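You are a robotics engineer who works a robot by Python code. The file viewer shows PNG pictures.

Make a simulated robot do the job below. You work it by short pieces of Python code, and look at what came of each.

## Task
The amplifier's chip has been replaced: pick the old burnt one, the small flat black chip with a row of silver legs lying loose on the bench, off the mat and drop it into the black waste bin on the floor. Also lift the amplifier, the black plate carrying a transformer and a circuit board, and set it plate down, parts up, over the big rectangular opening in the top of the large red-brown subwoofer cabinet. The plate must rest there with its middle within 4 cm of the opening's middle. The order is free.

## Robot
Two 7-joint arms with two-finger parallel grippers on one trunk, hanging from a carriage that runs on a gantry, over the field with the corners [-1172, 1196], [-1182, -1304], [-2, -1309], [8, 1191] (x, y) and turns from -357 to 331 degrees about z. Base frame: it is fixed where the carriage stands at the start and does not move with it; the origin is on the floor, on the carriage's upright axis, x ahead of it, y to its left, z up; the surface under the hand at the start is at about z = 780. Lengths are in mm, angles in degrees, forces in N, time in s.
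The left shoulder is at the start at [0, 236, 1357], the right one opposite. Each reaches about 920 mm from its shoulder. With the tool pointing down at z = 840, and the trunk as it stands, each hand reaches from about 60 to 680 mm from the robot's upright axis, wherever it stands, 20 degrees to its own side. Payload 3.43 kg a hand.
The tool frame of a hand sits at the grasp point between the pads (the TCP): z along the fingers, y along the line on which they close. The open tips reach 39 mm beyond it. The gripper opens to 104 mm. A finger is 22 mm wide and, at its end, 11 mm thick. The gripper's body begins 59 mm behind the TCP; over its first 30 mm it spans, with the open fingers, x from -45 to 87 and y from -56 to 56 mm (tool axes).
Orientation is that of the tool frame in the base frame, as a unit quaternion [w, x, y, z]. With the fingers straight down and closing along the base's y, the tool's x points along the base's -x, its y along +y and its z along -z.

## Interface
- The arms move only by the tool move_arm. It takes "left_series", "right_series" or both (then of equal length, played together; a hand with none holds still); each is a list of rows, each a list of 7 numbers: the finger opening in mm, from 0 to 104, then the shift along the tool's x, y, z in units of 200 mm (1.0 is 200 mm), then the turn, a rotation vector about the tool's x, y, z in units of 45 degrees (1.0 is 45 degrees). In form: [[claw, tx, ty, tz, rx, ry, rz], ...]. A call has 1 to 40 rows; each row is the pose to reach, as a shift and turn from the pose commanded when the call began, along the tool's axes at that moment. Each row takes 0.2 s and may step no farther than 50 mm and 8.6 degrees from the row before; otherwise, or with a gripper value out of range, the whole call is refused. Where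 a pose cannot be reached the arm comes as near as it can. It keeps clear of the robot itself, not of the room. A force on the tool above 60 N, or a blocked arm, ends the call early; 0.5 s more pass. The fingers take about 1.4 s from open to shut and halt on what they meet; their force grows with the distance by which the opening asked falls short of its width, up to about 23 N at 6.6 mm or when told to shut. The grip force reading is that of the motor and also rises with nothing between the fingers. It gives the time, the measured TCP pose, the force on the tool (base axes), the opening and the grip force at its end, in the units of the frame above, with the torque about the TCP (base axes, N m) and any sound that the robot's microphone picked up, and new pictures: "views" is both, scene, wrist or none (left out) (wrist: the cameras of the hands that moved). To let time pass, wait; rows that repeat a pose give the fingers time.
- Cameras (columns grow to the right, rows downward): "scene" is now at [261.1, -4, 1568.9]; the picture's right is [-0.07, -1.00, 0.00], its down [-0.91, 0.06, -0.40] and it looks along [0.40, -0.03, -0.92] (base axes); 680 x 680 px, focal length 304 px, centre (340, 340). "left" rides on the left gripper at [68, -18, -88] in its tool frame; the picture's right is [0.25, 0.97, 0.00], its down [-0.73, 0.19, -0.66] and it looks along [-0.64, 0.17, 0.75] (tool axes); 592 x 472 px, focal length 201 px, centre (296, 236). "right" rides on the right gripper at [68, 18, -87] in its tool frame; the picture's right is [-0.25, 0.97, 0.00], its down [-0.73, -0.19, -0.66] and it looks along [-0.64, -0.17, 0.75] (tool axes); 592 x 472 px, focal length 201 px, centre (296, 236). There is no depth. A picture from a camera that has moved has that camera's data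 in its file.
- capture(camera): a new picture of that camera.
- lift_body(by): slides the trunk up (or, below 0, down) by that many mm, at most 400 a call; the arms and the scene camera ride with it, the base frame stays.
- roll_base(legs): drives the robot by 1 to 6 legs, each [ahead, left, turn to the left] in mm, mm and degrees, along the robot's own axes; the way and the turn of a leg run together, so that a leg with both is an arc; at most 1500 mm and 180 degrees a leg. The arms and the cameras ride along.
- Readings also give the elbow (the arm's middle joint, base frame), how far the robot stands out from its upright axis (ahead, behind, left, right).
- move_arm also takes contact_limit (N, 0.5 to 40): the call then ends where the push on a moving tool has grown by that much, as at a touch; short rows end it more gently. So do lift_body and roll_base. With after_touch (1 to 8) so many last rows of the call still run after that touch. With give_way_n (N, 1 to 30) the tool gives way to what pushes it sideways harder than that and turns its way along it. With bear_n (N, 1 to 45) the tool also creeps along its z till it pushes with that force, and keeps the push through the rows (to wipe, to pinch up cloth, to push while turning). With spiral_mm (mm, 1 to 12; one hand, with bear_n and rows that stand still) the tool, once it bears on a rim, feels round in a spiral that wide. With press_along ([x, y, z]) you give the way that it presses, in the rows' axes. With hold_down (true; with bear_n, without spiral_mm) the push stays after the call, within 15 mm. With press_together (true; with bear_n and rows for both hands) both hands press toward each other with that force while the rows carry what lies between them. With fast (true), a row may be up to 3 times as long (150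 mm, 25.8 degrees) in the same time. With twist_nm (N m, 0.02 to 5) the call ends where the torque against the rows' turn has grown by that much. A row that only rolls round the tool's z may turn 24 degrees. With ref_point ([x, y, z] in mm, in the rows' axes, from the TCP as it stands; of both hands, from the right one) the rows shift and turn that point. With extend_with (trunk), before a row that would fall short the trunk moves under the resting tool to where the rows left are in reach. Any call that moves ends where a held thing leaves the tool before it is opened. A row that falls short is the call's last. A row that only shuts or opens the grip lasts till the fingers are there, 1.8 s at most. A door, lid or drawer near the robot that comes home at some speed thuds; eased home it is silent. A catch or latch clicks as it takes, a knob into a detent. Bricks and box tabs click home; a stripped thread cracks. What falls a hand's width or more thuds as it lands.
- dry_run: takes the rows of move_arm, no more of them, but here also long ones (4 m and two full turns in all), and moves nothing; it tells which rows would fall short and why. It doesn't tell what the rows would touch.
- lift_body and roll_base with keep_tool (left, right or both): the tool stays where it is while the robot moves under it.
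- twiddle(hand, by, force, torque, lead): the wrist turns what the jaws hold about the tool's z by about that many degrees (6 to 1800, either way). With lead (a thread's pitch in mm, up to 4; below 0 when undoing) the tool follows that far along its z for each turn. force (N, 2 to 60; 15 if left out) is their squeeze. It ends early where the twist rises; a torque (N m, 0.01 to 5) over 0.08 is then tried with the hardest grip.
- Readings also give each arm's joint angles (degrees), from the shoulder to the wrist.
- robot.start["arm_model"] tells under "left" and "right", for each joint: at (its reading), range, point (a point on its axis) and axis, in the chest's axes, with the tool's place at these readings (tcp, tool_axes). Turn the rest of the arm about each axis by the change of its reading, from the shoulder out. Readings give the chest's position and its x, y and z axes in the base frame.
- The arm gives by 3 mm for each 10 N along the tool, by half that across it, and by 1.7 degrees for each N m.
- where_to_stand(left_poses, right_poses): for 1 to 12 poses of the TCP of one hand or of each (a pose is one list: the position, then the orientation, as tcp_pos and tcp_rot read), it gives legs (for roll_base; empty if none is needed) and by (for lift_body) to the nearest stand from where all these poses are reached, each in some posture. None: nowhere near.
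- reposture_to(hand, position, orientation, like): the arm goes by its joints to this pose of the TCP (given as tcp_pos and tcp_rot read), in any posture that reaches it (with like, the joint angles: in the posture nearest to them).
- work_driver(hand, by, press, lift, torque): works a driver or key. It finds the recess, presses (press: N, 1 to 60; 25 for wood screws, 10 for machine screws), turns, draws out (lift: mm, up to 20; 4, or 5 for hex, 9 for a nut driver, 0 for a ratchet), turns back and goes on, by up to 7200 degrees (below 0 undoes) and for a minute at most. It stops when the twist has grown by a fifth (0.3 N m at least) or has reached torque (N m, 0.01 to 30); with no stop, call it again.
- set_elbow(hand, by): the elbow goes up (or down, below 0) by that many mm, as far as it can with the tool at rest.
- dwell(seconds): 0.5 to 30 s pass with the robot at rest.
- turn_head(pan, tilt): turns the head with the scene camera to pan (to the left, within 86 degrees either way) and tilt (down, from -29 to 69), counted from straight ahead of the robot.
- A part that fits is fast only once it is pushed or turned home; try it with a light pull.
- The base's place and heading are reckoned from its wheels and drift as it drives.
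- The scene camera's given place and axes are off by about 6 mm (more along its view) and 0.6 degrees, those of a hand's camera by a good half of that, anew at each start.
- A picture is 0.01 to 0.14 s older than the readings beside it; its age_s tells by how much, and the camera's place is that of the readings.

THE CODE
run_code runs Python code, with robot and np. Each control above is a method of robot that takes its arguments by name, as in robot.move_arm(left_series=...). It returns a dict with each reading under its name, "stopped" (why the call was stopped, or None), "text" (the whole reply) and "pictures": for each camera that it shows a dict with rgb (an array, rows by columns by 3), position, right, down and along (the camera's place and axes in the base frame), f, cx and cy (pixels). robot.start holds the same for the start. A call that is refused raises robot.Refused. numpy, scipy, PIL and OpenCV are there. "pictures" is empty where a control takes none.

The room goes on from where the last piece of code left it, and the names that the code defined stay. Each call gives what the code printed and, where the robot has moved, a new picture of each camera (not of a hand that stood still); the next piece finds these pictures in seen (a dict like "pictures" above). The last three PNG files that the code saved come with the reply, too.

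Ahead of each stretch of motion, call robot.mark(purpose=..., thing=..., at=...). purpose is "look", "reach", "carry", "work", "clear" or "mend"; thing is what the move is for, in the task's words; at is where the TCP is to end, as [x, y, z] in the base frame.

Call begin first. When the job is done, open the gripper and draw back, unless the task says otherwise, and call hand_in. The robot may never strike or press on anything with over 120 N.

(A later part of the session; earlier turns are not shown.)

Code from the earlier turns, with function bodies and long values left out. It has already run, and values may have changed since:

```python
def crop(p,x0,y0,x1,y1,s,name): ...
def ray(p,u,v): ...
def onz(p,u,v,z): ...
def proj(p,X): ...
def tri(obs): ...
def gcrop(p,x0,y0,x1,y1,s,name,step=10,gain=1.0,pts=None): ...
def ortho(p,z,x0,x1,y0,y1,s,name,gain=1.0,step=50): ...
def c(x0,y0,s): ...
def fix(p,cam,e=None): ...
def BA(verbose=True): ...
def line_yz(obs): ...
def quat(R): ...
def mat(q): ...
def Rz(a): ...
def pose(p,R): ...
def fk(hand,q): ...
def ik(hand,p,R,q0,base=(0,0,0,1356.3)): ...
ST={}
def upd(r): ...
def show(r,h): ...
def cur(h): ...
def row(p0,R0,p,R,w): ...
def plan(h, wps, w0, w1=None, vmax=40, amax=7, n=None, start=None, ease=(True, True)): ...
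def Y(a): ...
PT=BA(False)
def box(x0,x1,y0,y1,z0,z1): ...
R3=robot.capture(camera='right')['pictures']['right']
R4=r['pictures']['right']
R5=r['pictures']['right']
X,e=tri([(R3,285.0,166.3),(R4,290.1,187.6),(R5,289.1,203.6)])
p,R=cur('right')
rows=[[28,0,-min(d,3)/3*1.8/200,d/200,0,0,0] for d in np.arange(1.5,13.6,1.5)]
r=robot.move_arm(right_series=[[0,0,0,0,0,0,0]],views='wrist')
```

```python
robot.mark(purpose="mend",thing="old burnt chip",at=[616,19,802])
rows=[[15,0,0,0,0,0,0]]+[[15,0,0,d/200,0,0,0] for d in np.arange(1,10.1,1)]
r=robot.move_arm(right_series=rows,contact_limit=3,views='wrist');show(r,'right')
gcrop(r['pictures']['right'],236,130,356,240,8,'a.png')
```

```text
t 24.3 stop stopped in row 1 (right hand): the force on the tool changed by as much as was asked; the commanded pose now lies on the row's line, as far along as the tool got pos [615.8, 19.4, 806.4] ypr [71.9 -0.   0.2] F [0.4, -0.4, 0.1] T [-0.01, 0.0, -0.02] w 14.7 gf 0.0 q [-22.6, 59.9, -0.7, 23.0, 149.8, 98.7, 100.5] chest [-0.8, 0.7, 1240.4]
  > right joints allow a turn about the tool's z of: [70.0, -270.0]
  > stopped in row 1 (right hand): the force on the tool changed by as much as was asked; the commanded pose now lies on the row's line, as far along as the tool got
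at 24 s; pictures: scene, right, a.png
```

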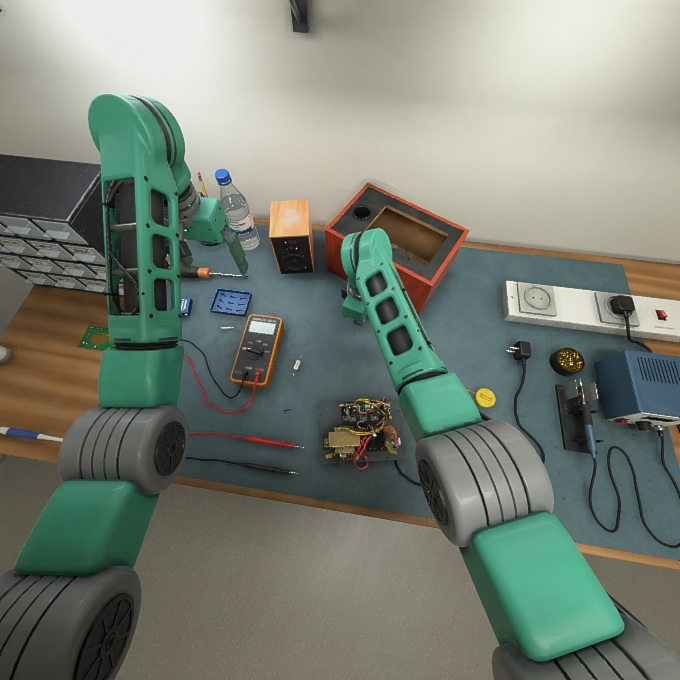

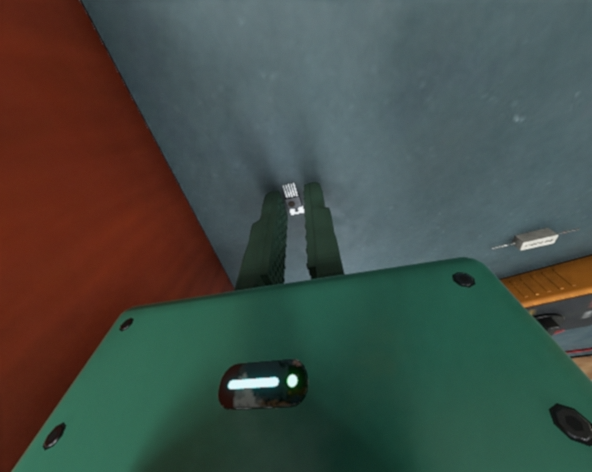

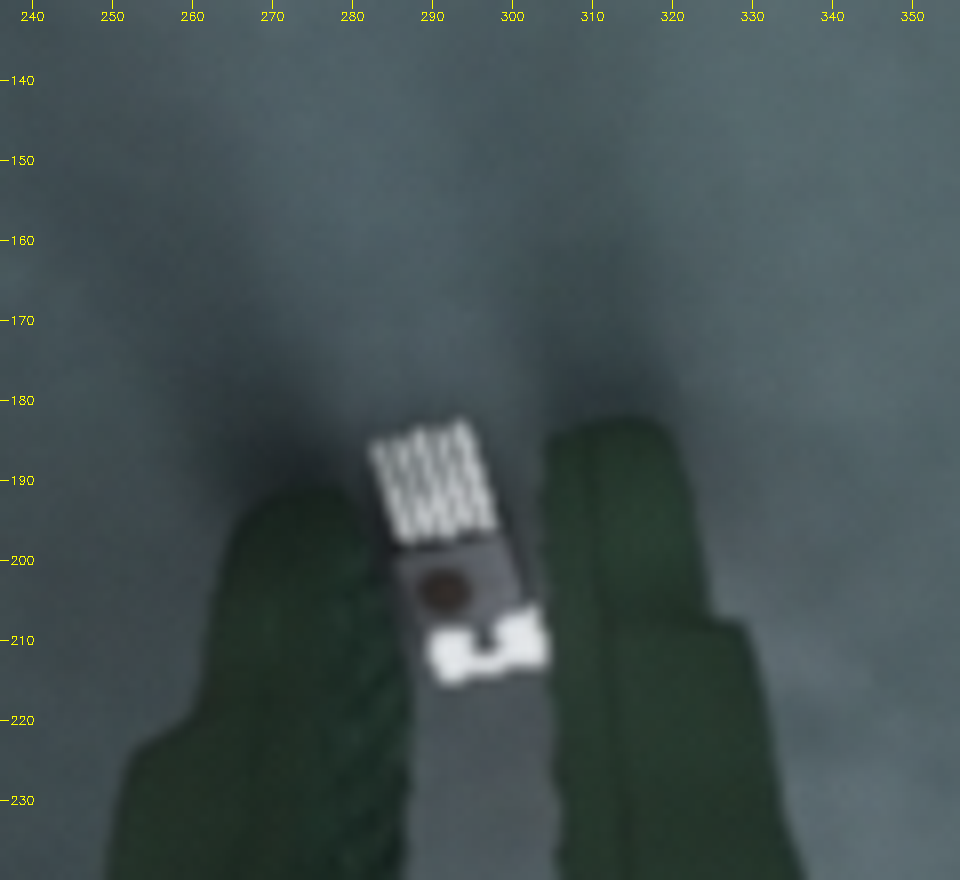

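```python
rows=[[14.7,0,0,d/200,0,0,0] for d in np.arange(1,10.1,1)]
r=robot.move_arm(right_series=rows,contact_limit=4,views='wrist');show(r,'right')
gcrop(r['pictures']['right'],236,130,356,240,8,'a.png')
```

```text
t 26.2 stop stopped in row 7 (right hand): the force on the tool changed by as much as was asked; the commanded pose now lies on the row's line, as far along as the tool got pos [615.0, 21.3, 802.8] ypr [71.9  0.  -0. ] F [-0.5, -0.9, -0.1] T [0.0, 0.0, 0.02] w 14.7 gf 0.0 q [-22.6, 61.5, -2.3, 21.9, 150.4, 97.2, 101.1] chest [-0.8, 0.7, 1240.4]
  > right joints allow a turn about the tool's z of: [70.0, -270.0]
  > stopped in row 7 (right hand): the force on the tool changed by as much as was asked; the commanded pose now lies on the row's line, as far along as the tool got
at 26 s; pictures: scene, right, a.png
```

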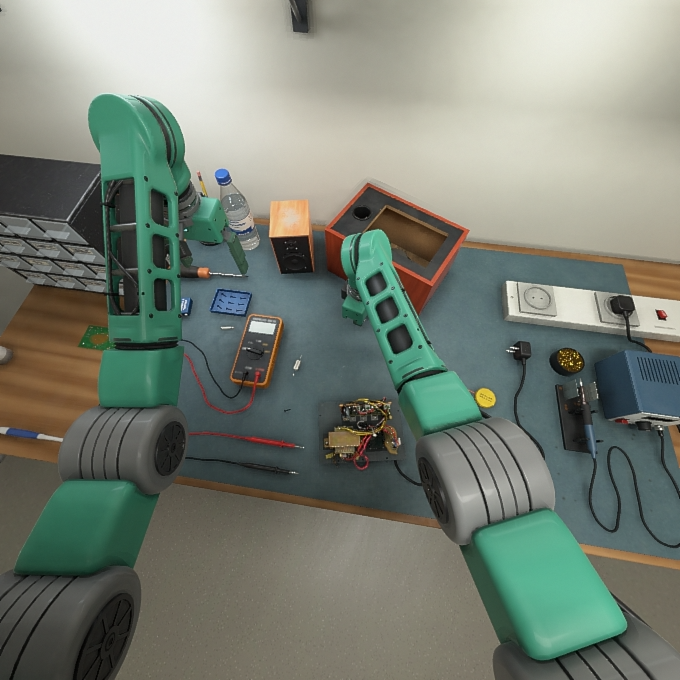

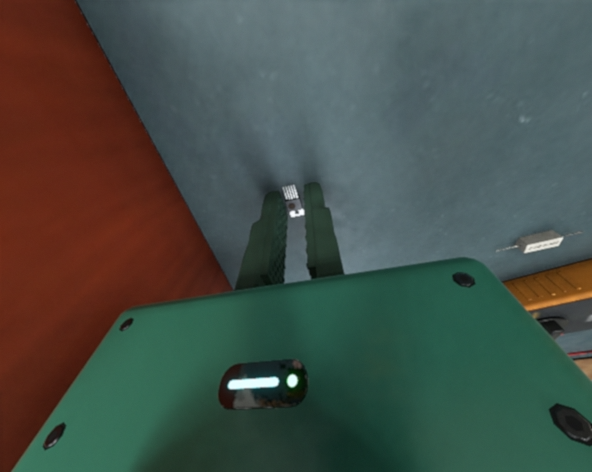

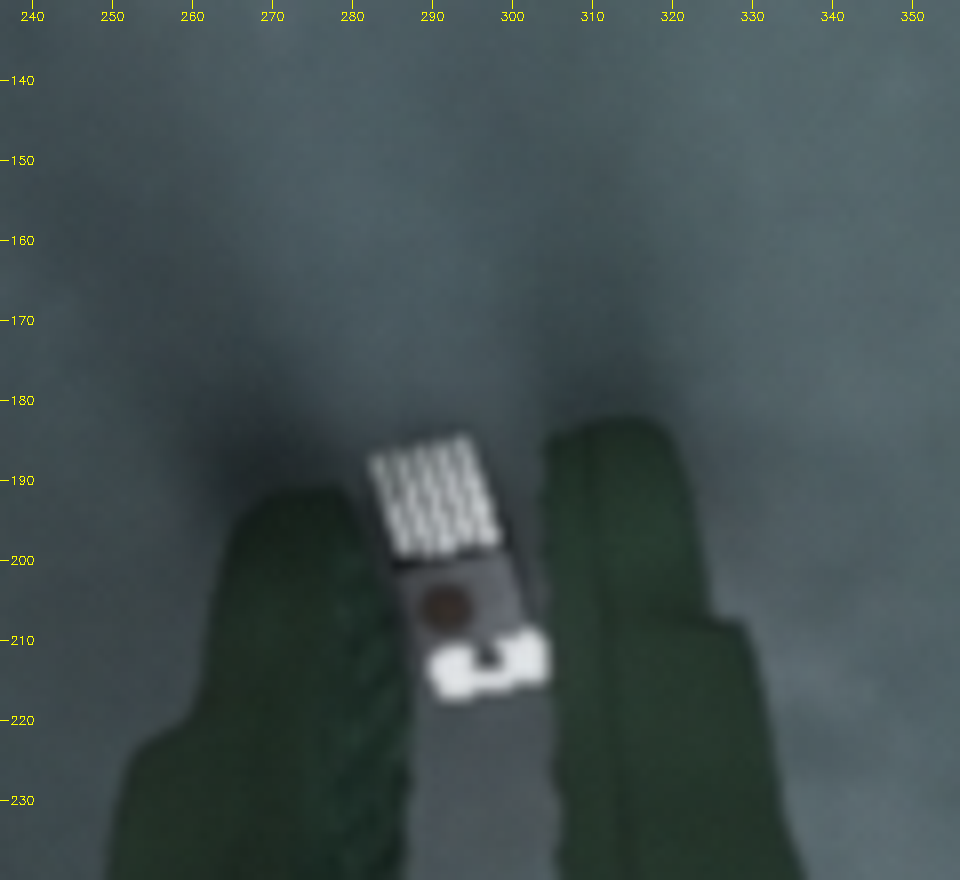

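```python
robot.mark(purpose="reach",thing="old burnt chip",at=[615,21,801])
rows=[[0,0,0,d/200,0,0,0] for d in (0.8,1.5,1.5,1.5,1.5)]
r=robot.move_arm(right_series=rows,views='wrist');show(r,'right')
gcrop(r['pictures']['right'],236,130,356,240,8,'a.png')
```

```text
t 27.8 stop None pos [614.7, 21.3, 802.5] ypr [71.9  0.  -0. ] F [-1.2, -0.7, 2.8] T [0.01, 0.03, 0.02] w 10.1 gf 22.5 q [-22.6, 61.4, -2.3, 21.9, 150.5, 97.2, 101.1] chest [-0.8, 0.6, 1240.5]
  > right joints allow a turn about the tool's z of: [70.0, -270.0]
at 28 s; pictures: scene, right, a.png
```

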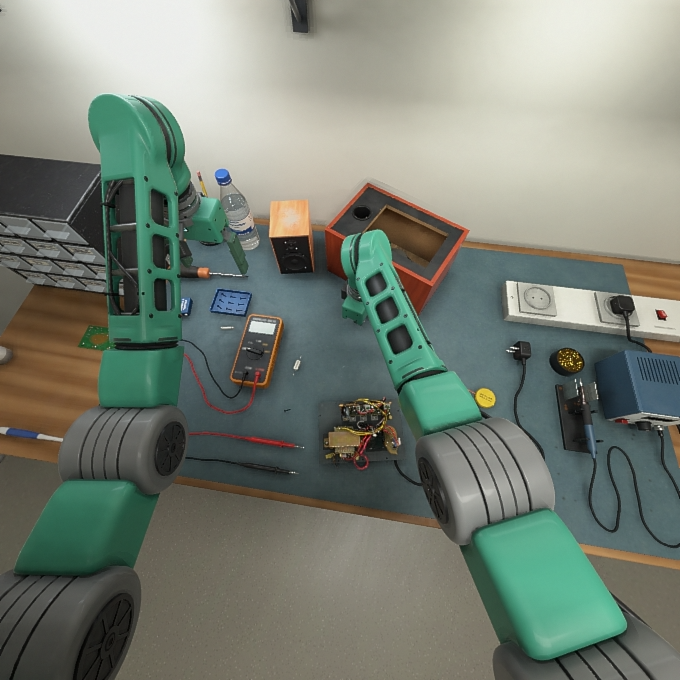

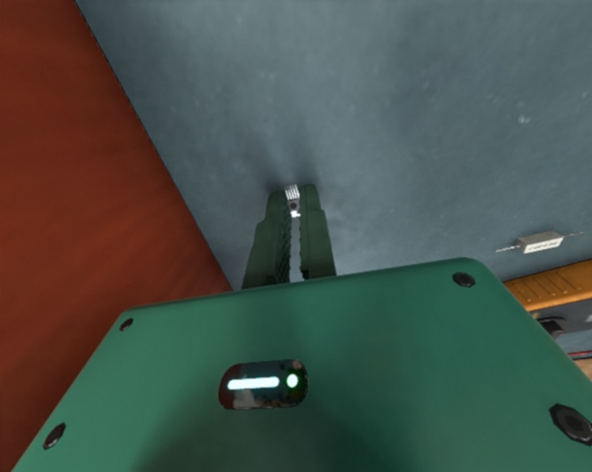

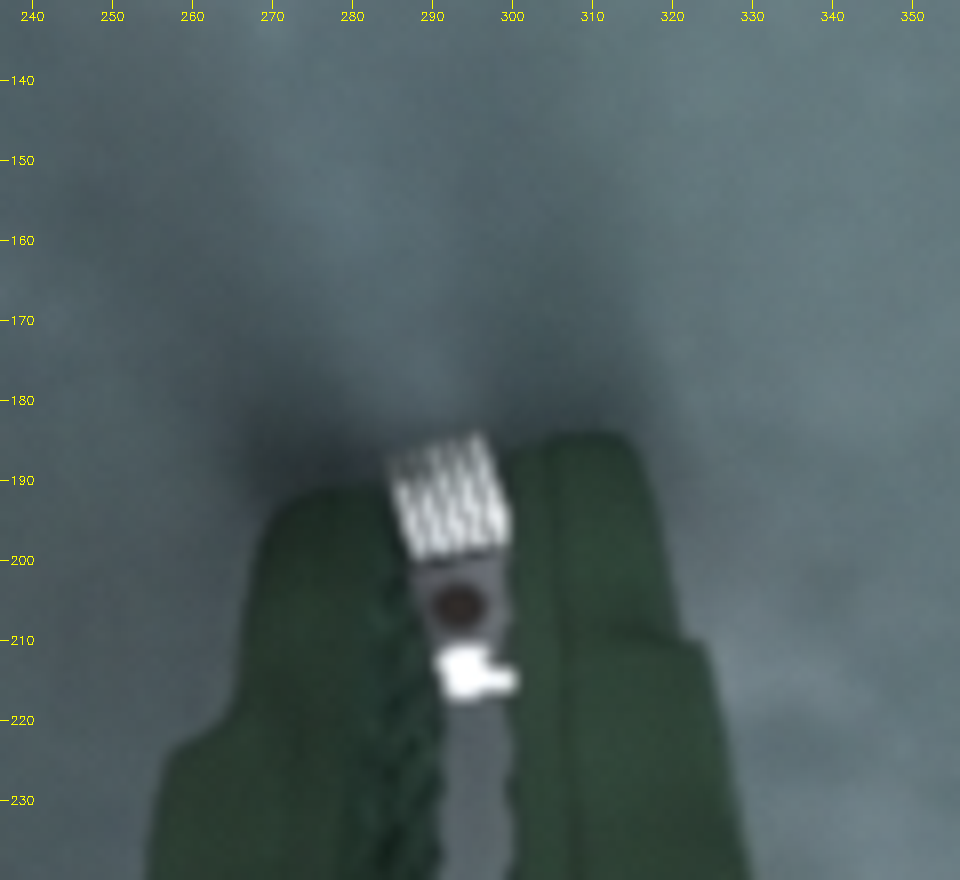

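```python
qL=np.array(ST['left_joint angles']);qR=np.array(ST['right_joint angles'])
print(ST['left_tcp_pos'],ST['chest position'])
path=[([323,19,835],12),([323,19,900],12),([330,10,950],12),([400,-60,1060],0),([470,-130,1100],-10),([560,-130,1080],-15),([620,-90,1030],-20),([761,-14,1010],-26.5),([761,-14,980],-26.5)]
res=[]
for y in (-220,-190,-160,-130,-100):
  for h in (-15,-20,-25,-30):
    for cz in (1290,1320,1350):
        es=[];q=np.array([10,-30,10,120,130,130,120]);j7=[]
        for p,a in path:
            q,e,pts=ik('left',p,Y(a),q,(0,y,h,cz));es.append(e);j7.append(q[6])
        sh=Rz(h)@np.array([0,236,0])+[0,y,cz]
        res.append((round(max(es),1),y,h,cz,np.round(es),round(max(j7)),round(np.linalg.norm(np.array([761,-14,980+214.5])-sh))))
res.sort(key=lambda r:r[0])
for r_ in res[:20]: print(r_)
```

```text
[599.6, 314.9, 996.6] [-0.8, 0.6, 1240.5]
(np.float64(0.0), -190, -20, 1350, array([0., 0., 0., 0., 0., 0., 0., 0., 0.]), 156, 699)
(np.float64(0.0), -160, -20, 1350, array([0., 0., 0., 0., 0., 0., 0., 0., 0.]), 163, 702)
(np.float64(0.0), -130, -20, 1350, array([0., 0., 0., 0., 0., 0., 0., 0., 0.]), 169, 706)
(np.float64(0.0), -130, -25, 1350, array([0., 0., 0., 0., 0., 0., 0., 0., 0.]), 170, 686)
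(np.float64(1.4), -160, -25, 1350, array([0., 0., 0., 0., 1., 0., 0., 0., 0.]), 163, 683)
(np.float64(1.9), -220, -20, 1350, array([0., 0., 0., 0., 2., 0., 0., 0., 0.]), 149, 698)
(np.float64(2.8), -130, -30, 1350, array([0., 0., 0., 0., 3., 0., 0., 0., 0.]), 170, 667)
(np.float64(3.6), -100, -20, 1320, array([0., 0., 0., 1., 4., 0., 0., 0., 0.]), 171, 705)
(np.float64(4.0), -190, -25, 1350, array([0., 0., 0., 0., 4., 0., 0., 0., 0.]), 156, 680)
(np.float64(5.3), -160, -30, 1350, array([0., 0., 0., 0., 5., 0., 0., 0., 0.]), 162, 664)
(np.float64(5.7), -220, -25, 1350, array([0., 0., 0., 0., 6., 0., 0., 0., 0.]), 148, 679)
(np.float64(6.3), -100, -20, 1350, array([6., 0., 0., 0., 0., 0., 0., 0., 4.]), 172, 711)
(np.float64(6.9), -190, -30, 1350, array([0., 0., 0., 0., 7., 0., 0., 0., 0.]), 154, 662)
(np.float64(7.8), -220, -30, 1350, array([0., 0., 0., 0., 8., 0., 0., 0., 0.]), 146, 662)
(np.float64(7.9), -160, -15, 1320, array([0., 0., 0., 2., 8., 0., 0., 4., 8.]), 158, 716)
(np.float64(8.8), -100, -25, 1350, array([9., 0., 0., 0., 0., 0., 0., 0., 0.]), 172, 691)
(np.float64(9.2), -220, -15, 1350, array([0., 0., 0., 0., 0., 0., 0., 4., 9.]), 150, 717)
(np.float64(10.3), -130, -20, 1320, array([ 0.,  0.,  0.,  2., 10.,  0.,  0.,  0.,  0.]), 165, 700)
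(np.float64(10.3), -100, -30, 1350, array([10.,  0.,  0.,  0.,  0.,  0.,  0.,  0.,  0.]), 172, 672)
(np.float64(10.5), -190, -15, 1350, array([ 0.,  0.,  0.,  0.,  0.,  0.,  0.,  6., 10.]), 156, 719)
at 28 s; pictures: none, as the robot has not moved
```

```python
def both(wl,wr,gl,gr,**k):
    n=max(len(plan('left',wl,gl,**k)),len(plan('right',wr,gr,**k)))
    return plan('left',wl,gl,n=n,**k),plan('right',wr,gr,n=n,**k)
hl_=Rz(24)@np.array([335,20+165,0]);print(hl_)
wl=[([hl_[0],hl_[1],900],Y(36))]
wr=[([611,22,850],Y(72)),([590,10,945],Y(62)),([520,-130,1000],Y(35)),([430,-380,1000],Y(0))]
rl,rr=both(wl,wr,78,0)
print(len(rl),len(rr),robot.dry_run(left_series=rl,right_series=rr)['text'])
print(ik('left',[hl_[0],hl_[1],900],Y(36),qL,(0,0,0,1240)))
```

```text
[230.8 305.3   0. ]
17 17 every row is in reach
(array([ 16.7, -49.9,  41.8, 126.1, 105.7, 164. , 125. ]), np.float64(0.003963771572781515), array([[   0. ,  235.9, 1342.8],
       [   0. ,  235.9, 1240. ],
       [-118.4,  200.3, 1135.7],
       [-104.3,  204.6,  970.4],
       [  14.4,  240.2,  994. ],
       [ 230.8,  305.3, 1114.5],
       [ 230.8,  305.3, 1044.5]]))
at 28 s; pictures: scene
```

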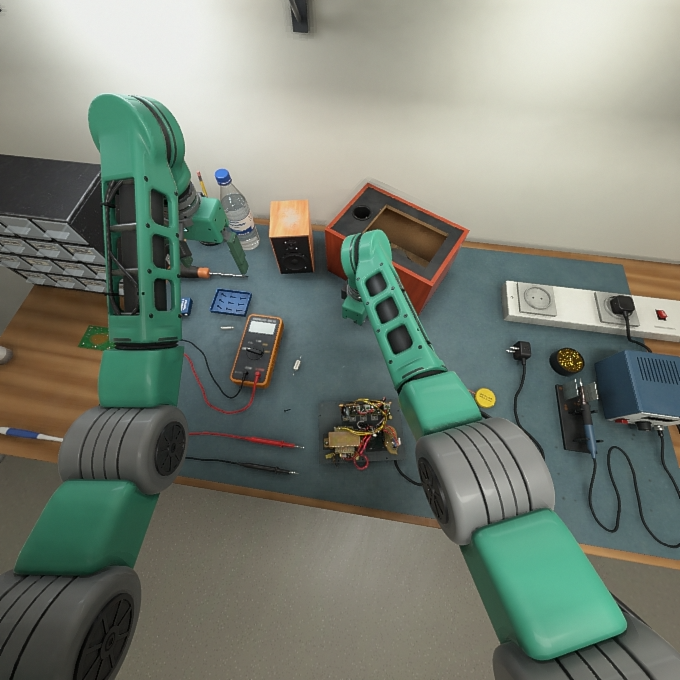

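```python
robot.mark(purpose="carry",thing="old burnt chip",at=[430,-380,1000])
r=robot.move_arm(left_series=rl,right_series=rr,views='both');show(r,'right');show(r,'left')
gcrop(r['pictures']['right'],236,130,356,240,6,'a.png')
L6=r['pictures']['left'];S6=r['pictures']['scene'];R6=r['pictures']['right']
```

```text
t 31.5 stop None pos [430.3, -382.9, 999.4] ypr [ 0.3 -0.1  0.1] F [0.1, 0.1, -0.4] T [0.0, 0.0, 0.0] w 10.1 gf 22.5 q [18.8, -22.6, 91.7, 48.5, 107.9, 161.8, 88.7] chest [0.7, 0.6, 1243.7]
  > left joints allow a turn about the tool's z of: [310.0, -40.0]
  > right joints allow a turn about the tool's z of: [80.0, -260.0]
t 31.5 stop None pos [229.1, 305.3, 901.3] ypr [35.9 -0.2 -0.3] F [-0.7, 0.4, -0.2] T [0.03, 0.01, 0.0] w 78.1 gf 0.0 q [17.1, -53.5, 45.8, 123.9, 112.3, 157.2, 130.9] chest [0.7, 0.6, 1243.7]
  > left joints allow a turn about the tool's z of: [310.0, -40.0]
  > right joints allow a turn about the tool's z of: [80.0, -260.0]
at 32 s; pictures: scene, right, left, a.png
```

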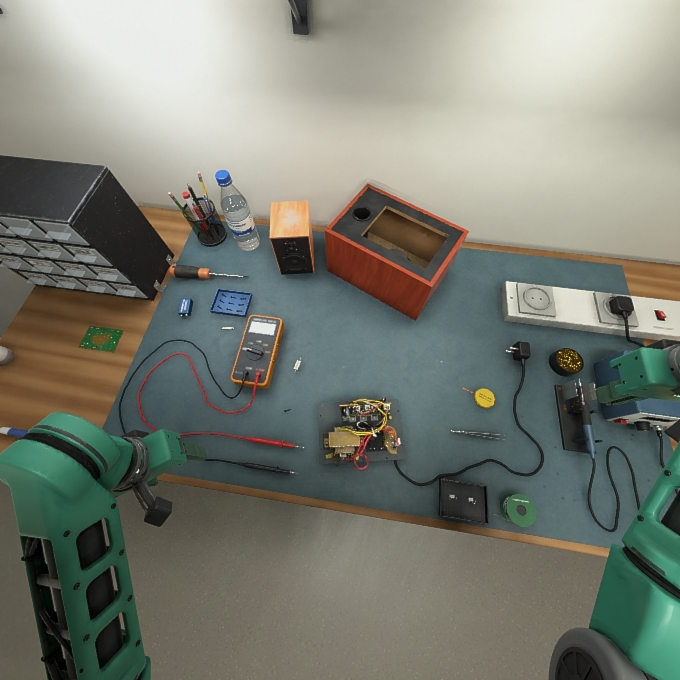

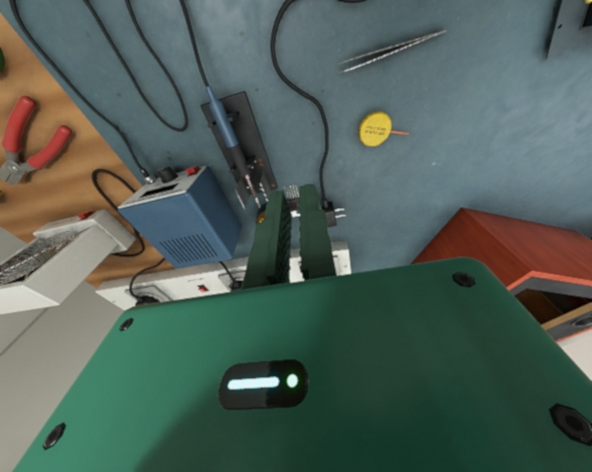

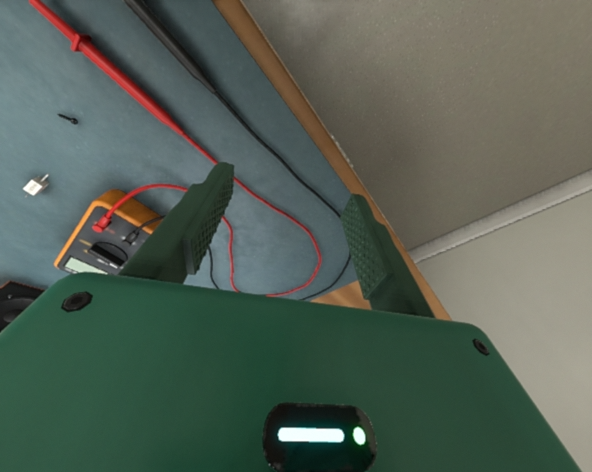

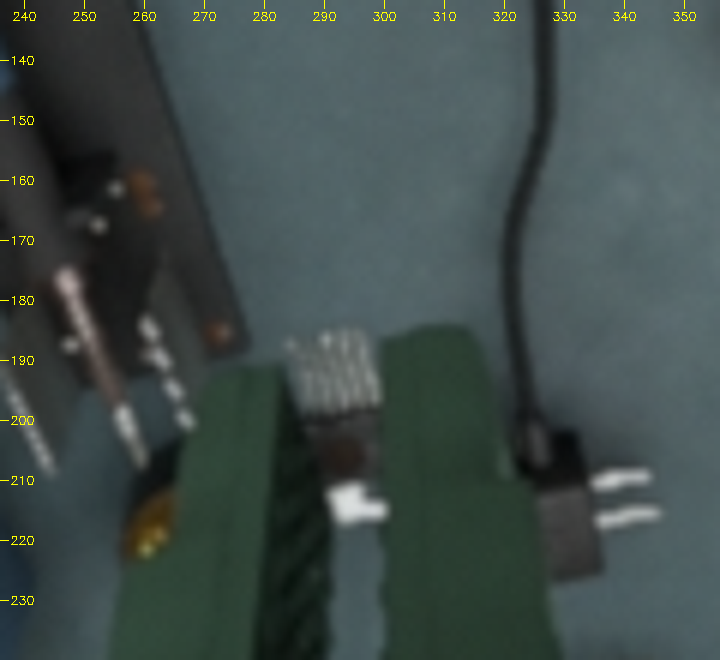

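```python
robot.mark(purpose="reach",thing="amplifier",at=[335,20,1020])
r=robot.lift_body(by=118);show(r,'left')
r=robot.roll_base(legs=[[-3,-165,0],[0,0,-24]]);show(r,'left');print(r['robot x, y, heading'],r['right_tcp_pos'],r['right_grip_width'])
S7=r['pictures']['scene'];L7=robot.capture(camera='left')['pictures']['left']
u,v=proj(fix(L7,'left'),[340,0,820]);print(u,v)
gcrop(L7,180,40,400,260,4,'a.png',gain=1.4)
```

```text
t 33.5 stop None pos [230.1, 305.8, 1019.0] ypr [35.9 -0.1 -0.3] F [0.6, 0.5, -0.5] T [-0.02, 0.03, 0.02] w 78.1 gf 0.1 q [17.2, -54.9, 48.1, 122.8, 112.8, 156.6, 131.3] chest [-0.8, -1.6, 1359.8]
t 36.3 stop None pos [331.0, 21.7, 1017.5] ypr [12.2  0.1 -0.4] F [-0.5, 0.4, 0.7] T [0.02, 0.01, 0.0] w 78.1 gf 0.1 q [17.2, -55.0, 48.2, 122.8, 112.7, 156.7, 131.3] chest [-2.4, -167.3, 1359.9]
[-5.3, -168.3, -23.9] [237.4, -689.0, 1117.5] 10.1
277.82903513712125 130.56248691822253
at 36 s; pictures: scene, right, left, a.png
```

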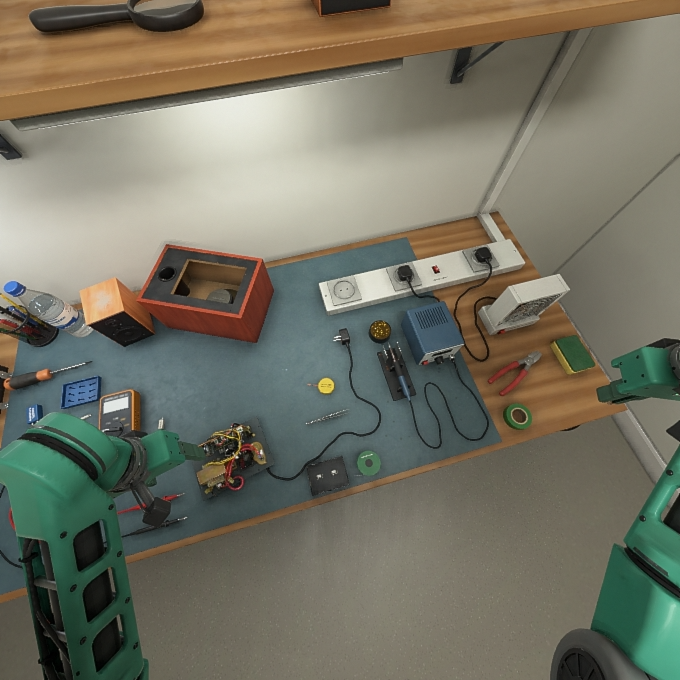

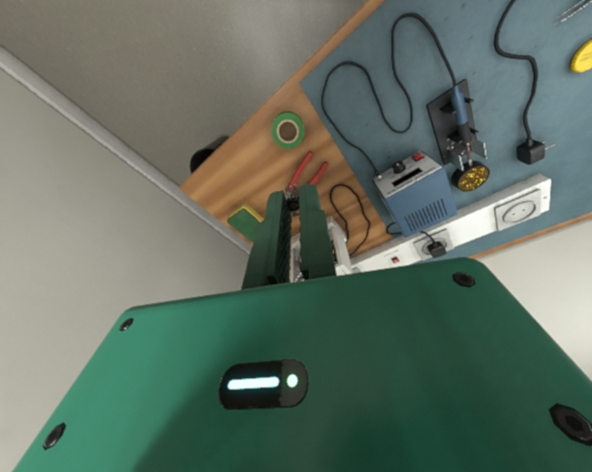

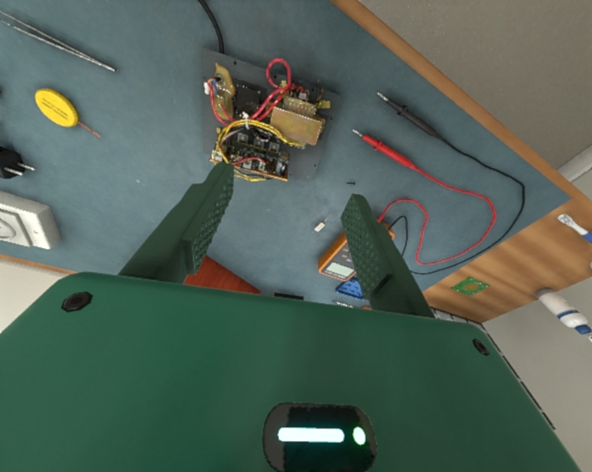

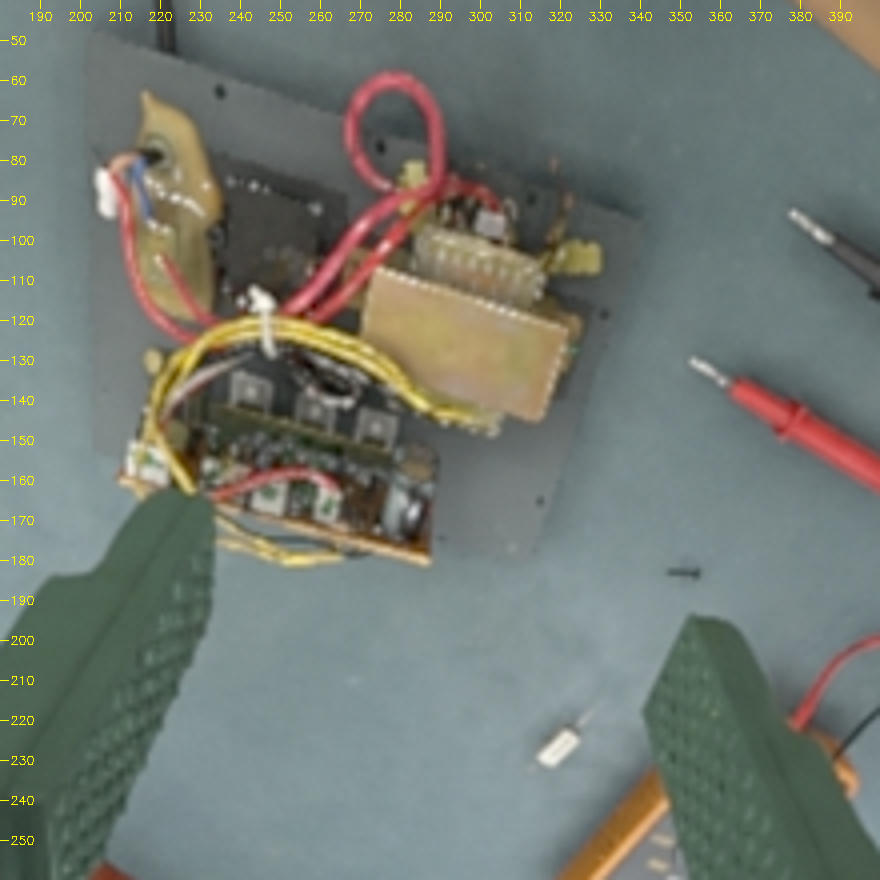

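```python
l7=c(180,40,4)
Q=fix(L7,'left')
for n,uv in dict(tNR=l7(372,266),tNL=l7(570,325),tFL=l7(543,420)).items(): print(n,onz(Q,*uv,832),PT[n])
for n,uv in dict(h1=l7(540,501),h2=l7(220,92),h3=l7(104,390),pNR=l7(85,32),pNL=l7(645,218),pFL=l7(528,567)).items(): print(n,onz(Q,*uv,786),PT[n])
gcrop(S7,120,230,290,355,6,'a.png',gain=1.3)
gcrop(S7,180,400,290,510,8,'b.png',gain=1.4)
gcrop(L7,195,40,350,190,6,'c.png',gain=1.4)
```

```text
tNR [316.2 -15.5 832. ] [315.5 -13.  834.3]
tNL [303.2  43.8 832. ] [305.3  45.2 827.9]
tFL [330.5  50.4 832. ] [331.1  50.9 832.3]
h1 [368.3  75.1 786. ] [368.6  76.4 788.1]
h2 [303.3 -74.8 786. ] [303.4 -71.7 788. ]
h3 [405.  -90.3 786. ] [401.7 -87.9 790.4]
pNR [ 308.  -113.6  786. ] [ 306.2 -110.7  781.8]
pNL [271.4  58.3 786. ] [272.6  60.7 787.5]
pFL [395.4  85.  786. ] [392.5  84.6 795.7]
at 36 s; pictures: a.png, b.png, c.png
```

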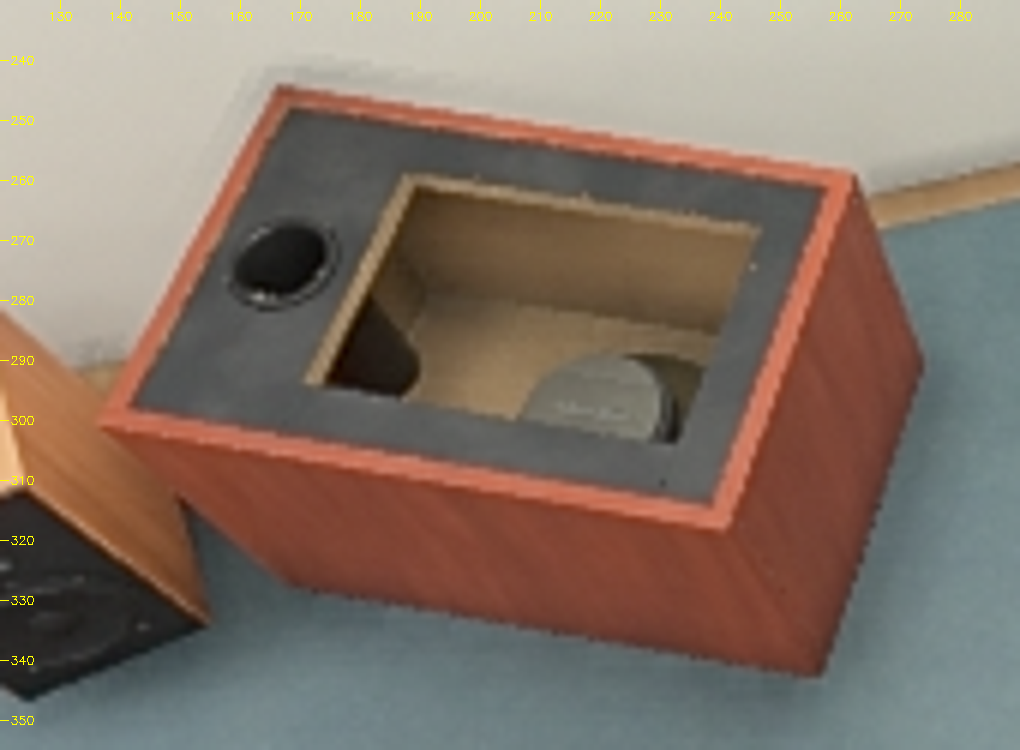

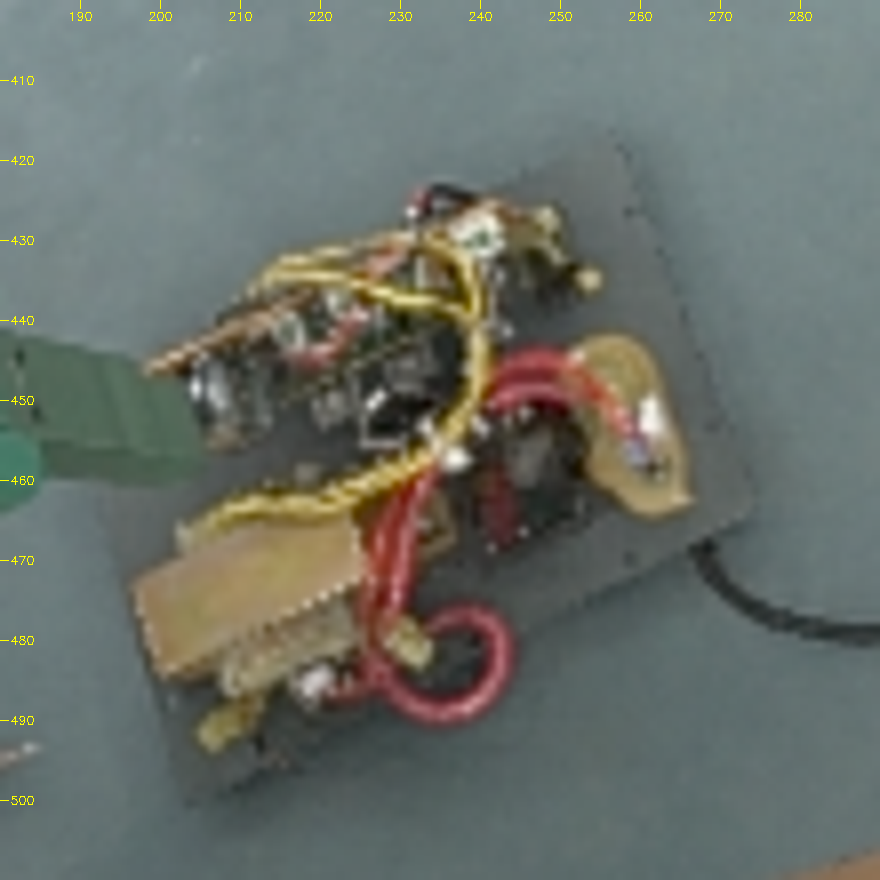

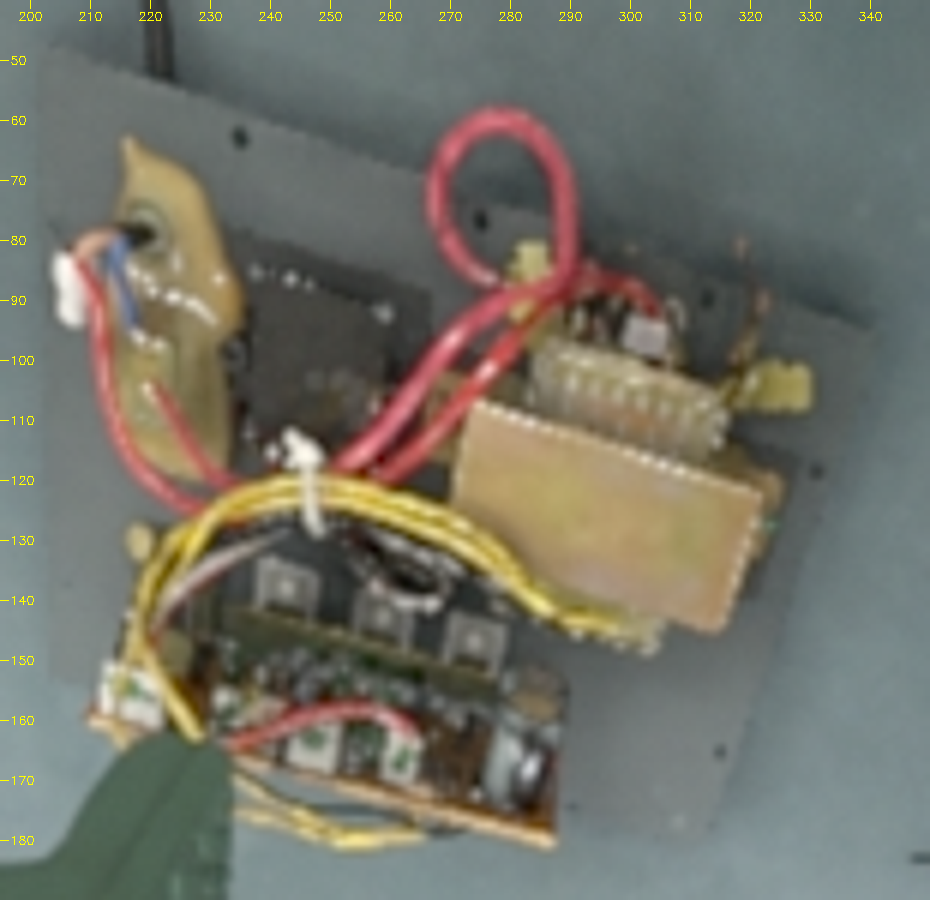

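```python
robot.mark(purpose="reach",thing="amplifier (its transformer)",at=[323.4,17.5,836])
rows=plan('left',[([323.4,17.5,882],Y(12.3))],72,vmax=35)
r=robot.move_arm(left_series=rows,views='both');show(r,'left')
L8=r['pictures']['left'];S8=r['pictures']['scene']
gcrop(L8,110,30,410,290,3,'a.png',gain=1.3)
```

```text
t 37.9 stop None pos [323.8, 17.3, 883.5] ypr [12.2  0.   0.2] F [0.5, -0.8, 0.8] T [0.02, 0.04, 0.01] w 72.2 gf 0.1 q [15.8, -42.9, 18.1, 123.4, 137.5, 122.5, 157.8] chest [-2.4, -167.3, 1359.9]
  > left joints allow a turn about the tool's z of: [330.0, -10.0]
at 38 s; pictures: scene, left, a.png
```

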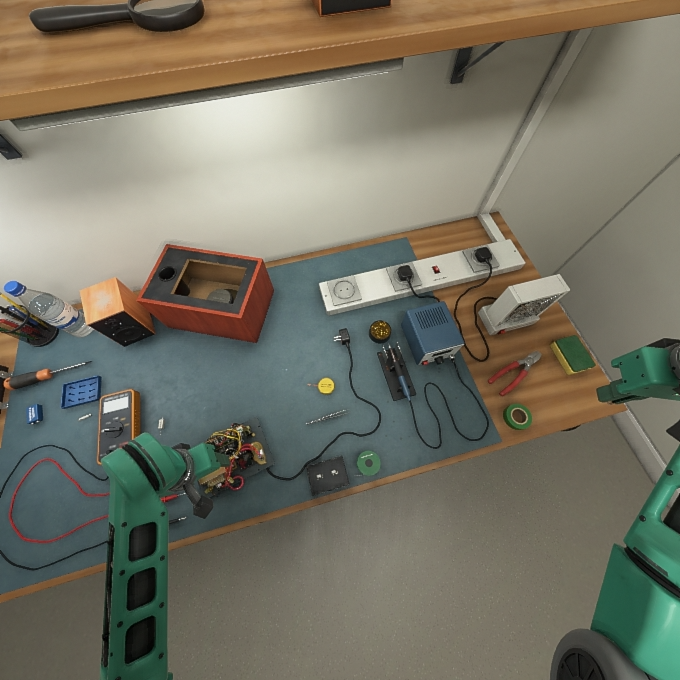

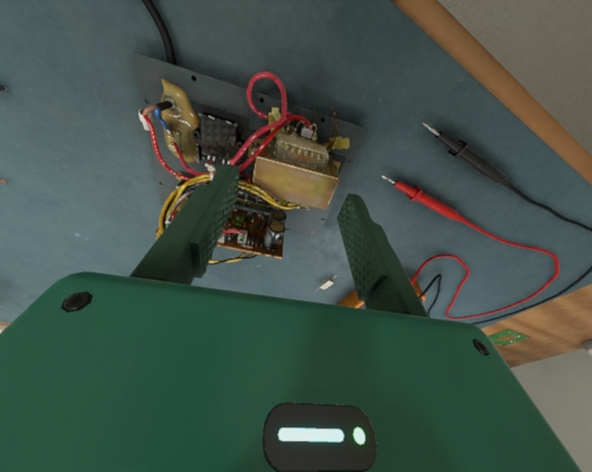

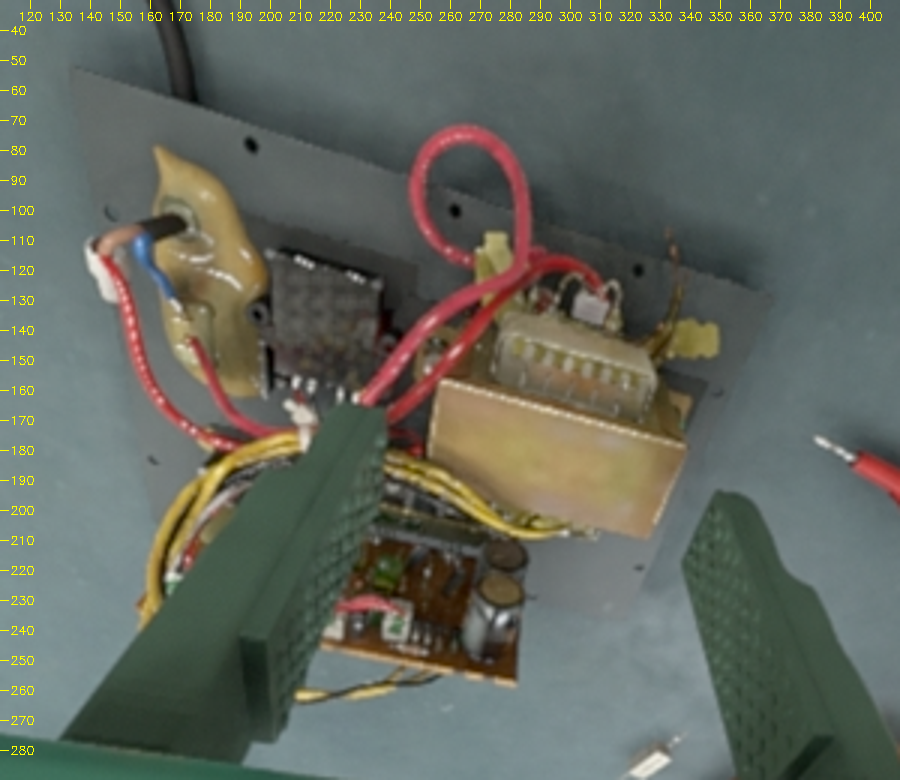

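```python
l8=c(110,30,3);l7b=c(195,40,6)
M={'tNR':(l7b(472,400),l8(442,379)),'tNL':(l7b(762,489),l8(686,446)),'tFL':(l7b(724,633),l8(646,537)),
'h2':(l7b(240,136),l8(251,145)),'h4':(l7b(481,220),l8(455,211)),'h5':(l7b(708,298),l8(638,271)),'h6':(l7b(817,470),l8(717,393)),'h1':(l7b(720,751),l8(639,568)),
'pNR':(l7b(38,40),l8(70,66)),'pNL':(l7b(877,327),l8(774,295)),'pFL':(l7b(703,850),l8(625,618))}
p,R=cur('left')
for n,(a,b) in M.items():
    X,e=tri([(fix(L7,'left'),*a),(fix(L8,'left'),*b)]);print(n,X,e,'tool',R.T@(X-p))
ortho(fix(L8,'left'),785,250,450,-130,100,4,'a.png',gain=1.5,step=20)
ortho(fix(L7,'left'),785,250,450,-130,100,4,'b.png',gain=1.5,step=20)
ortho(fix(S6,'scene'),785,250,450,-130,100,4,'c.png',gain=1.5,step=20)
```

```text
tNR [314.5 -13.8 839.9] [array([0.6, 0.3]), array([-1.2, -0.4])] tool [ 15.6 -28.6  43.5]
tNL [302.7  41.1 842.9] [array([-0.3,  0.1]), array([ 0.6, -0.2])] tool [15.7 27.6 40.7]
tFL [330.5  49.2 836.5] [array([-0.5,  0.1]), array([ 0.8, -0.1])] tool [-13.3  29.6  47.2]
h2 [304.2 -75.2 781. ] [array([0.4, 1. ]), array([-0.8, -1.6])] tool [ 38.7 -86.7 102.1]
h4 [293.  -25.  793.5] [array([0.7, 0.5]), array([-1.1, -0.8])] tool [ 39.1 -35.2  89.8]
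h5 [282.9  20.8 803.5] [array([-0.1,  0. ]), array([ 0.1, -0.1])] tool [39.3 11.8 80. ]
h6 [299.7  59.  797. ] [array([-0.3,  0.2]), array([ 0.4, -0.2])] tool [14.8 45.5 86.7]
h1 [366.   73.5 792.6] [array([ 0.2, -0. ]), array([-0.2,  0. ])] tool [-53.1  45.7  91.1]
pNR [ 308.4 -115.5  778.8] [array([0.3, 1. ]), array([-0.8, -1.7])] tool [  43.1 -127.   104.2]
pNL [271.8  54.6 802.4] [array([-0.3,  0.4]), array([ 0.6, -0.5])] tool [43.  47.1 81.2]
pFL [396.2  86.4 782.7] [array([ 0.2, -0. ]), array([-0.3,  0. ])] tool [-85.3  51.9 101. ]
at 38 s; pictures: a.png, b.png, c.png
```

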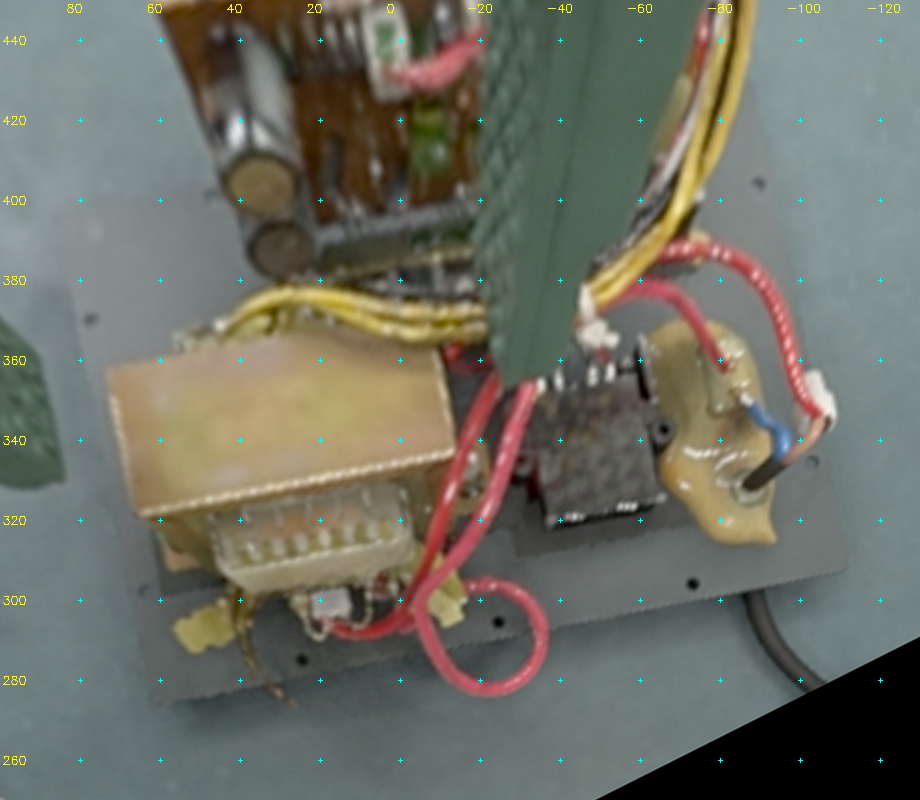

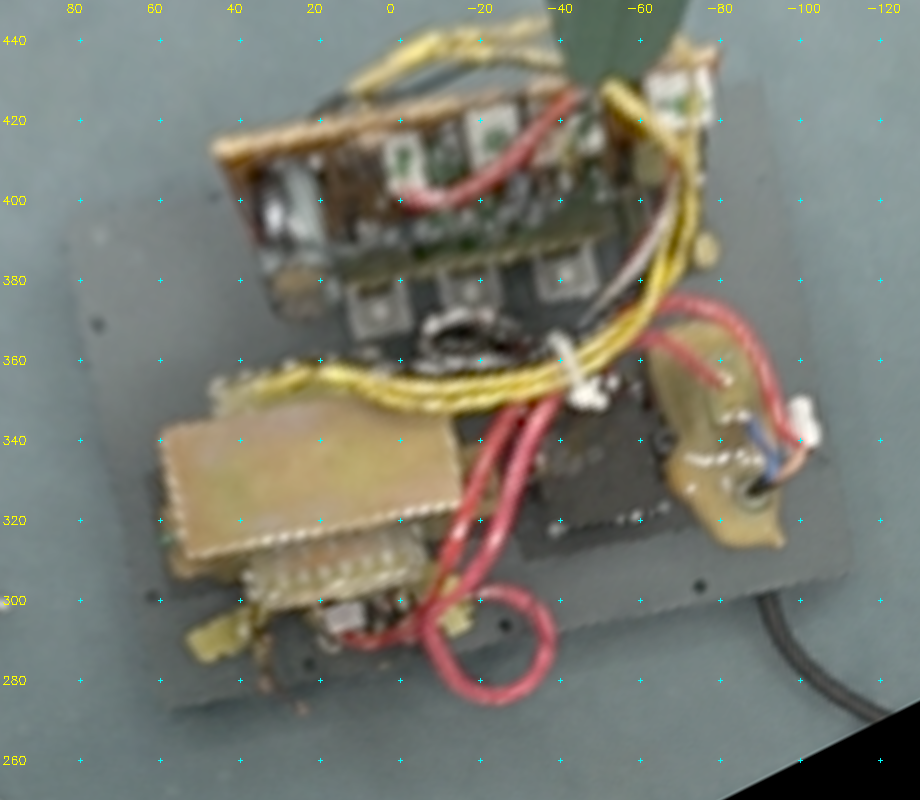

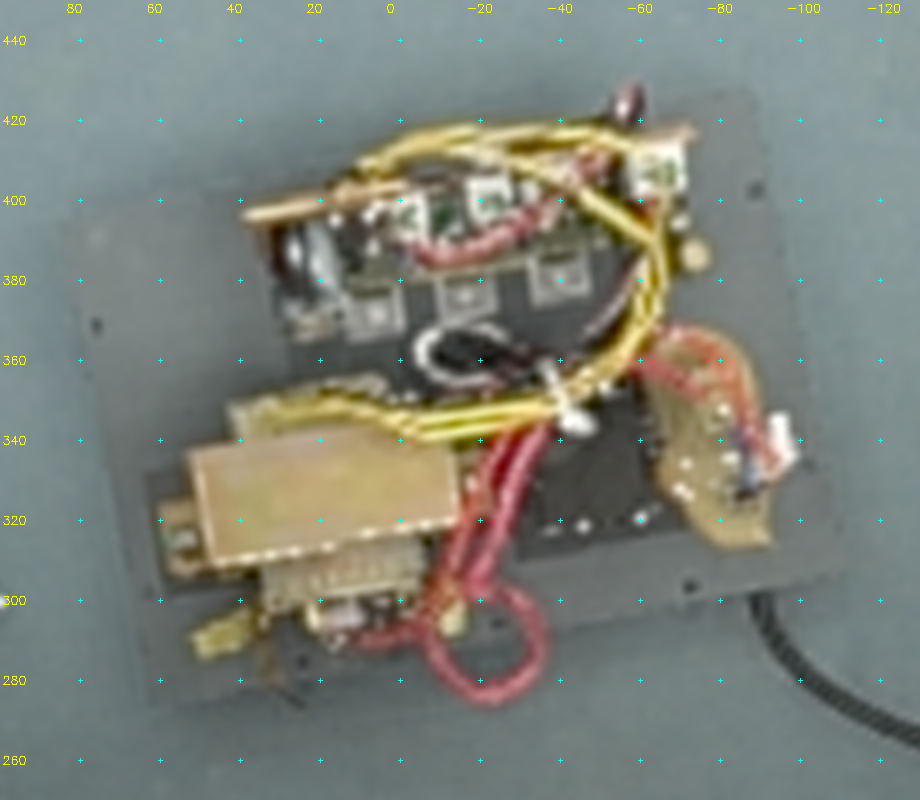

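```python
p0,R0_=cur('left');G=np.array([323,17.3,838.])
rows=[row(p0,R0_,p0+(G-p0)*t,Y(12.0),72) for t in np.linspace(0.1,1,10)]
r=robot.move_arm(left_series=rows,contact_limit=5,views='both');show(r,'left')
L9=r['pictures']['left']
gcrop(L9,110,50,410,310,3,'a.png',gain=1.3)
```

```text
t 39.1 stop stopped in row 3 (left hand): the force on the tool changed by as much as was asked; the commanded pose now lies on the row's line, as far along as the tool got pos [323.3, 17.0, 876.9] ypr [12.2  0.   0.1] F [0.1, 0.2, 1.3] T [-0.03, -0.01, 0.0] w 72.2 gf 0.1 q [15.5, -42.5, 17.3, 122.9, 138.5, 120.9, 159.0] chest [-2.4, -167.2, 1359.8]
  > left joints allow a turn about the tool's z of: [330.0, -10.0]
  > stopped in row 3 (left hand): the force on the tool changed by as much as was asked; the commanded pose now lies on the row's line, as far along as the tool got
at 39 s; pictures: scene, left, a.png
```

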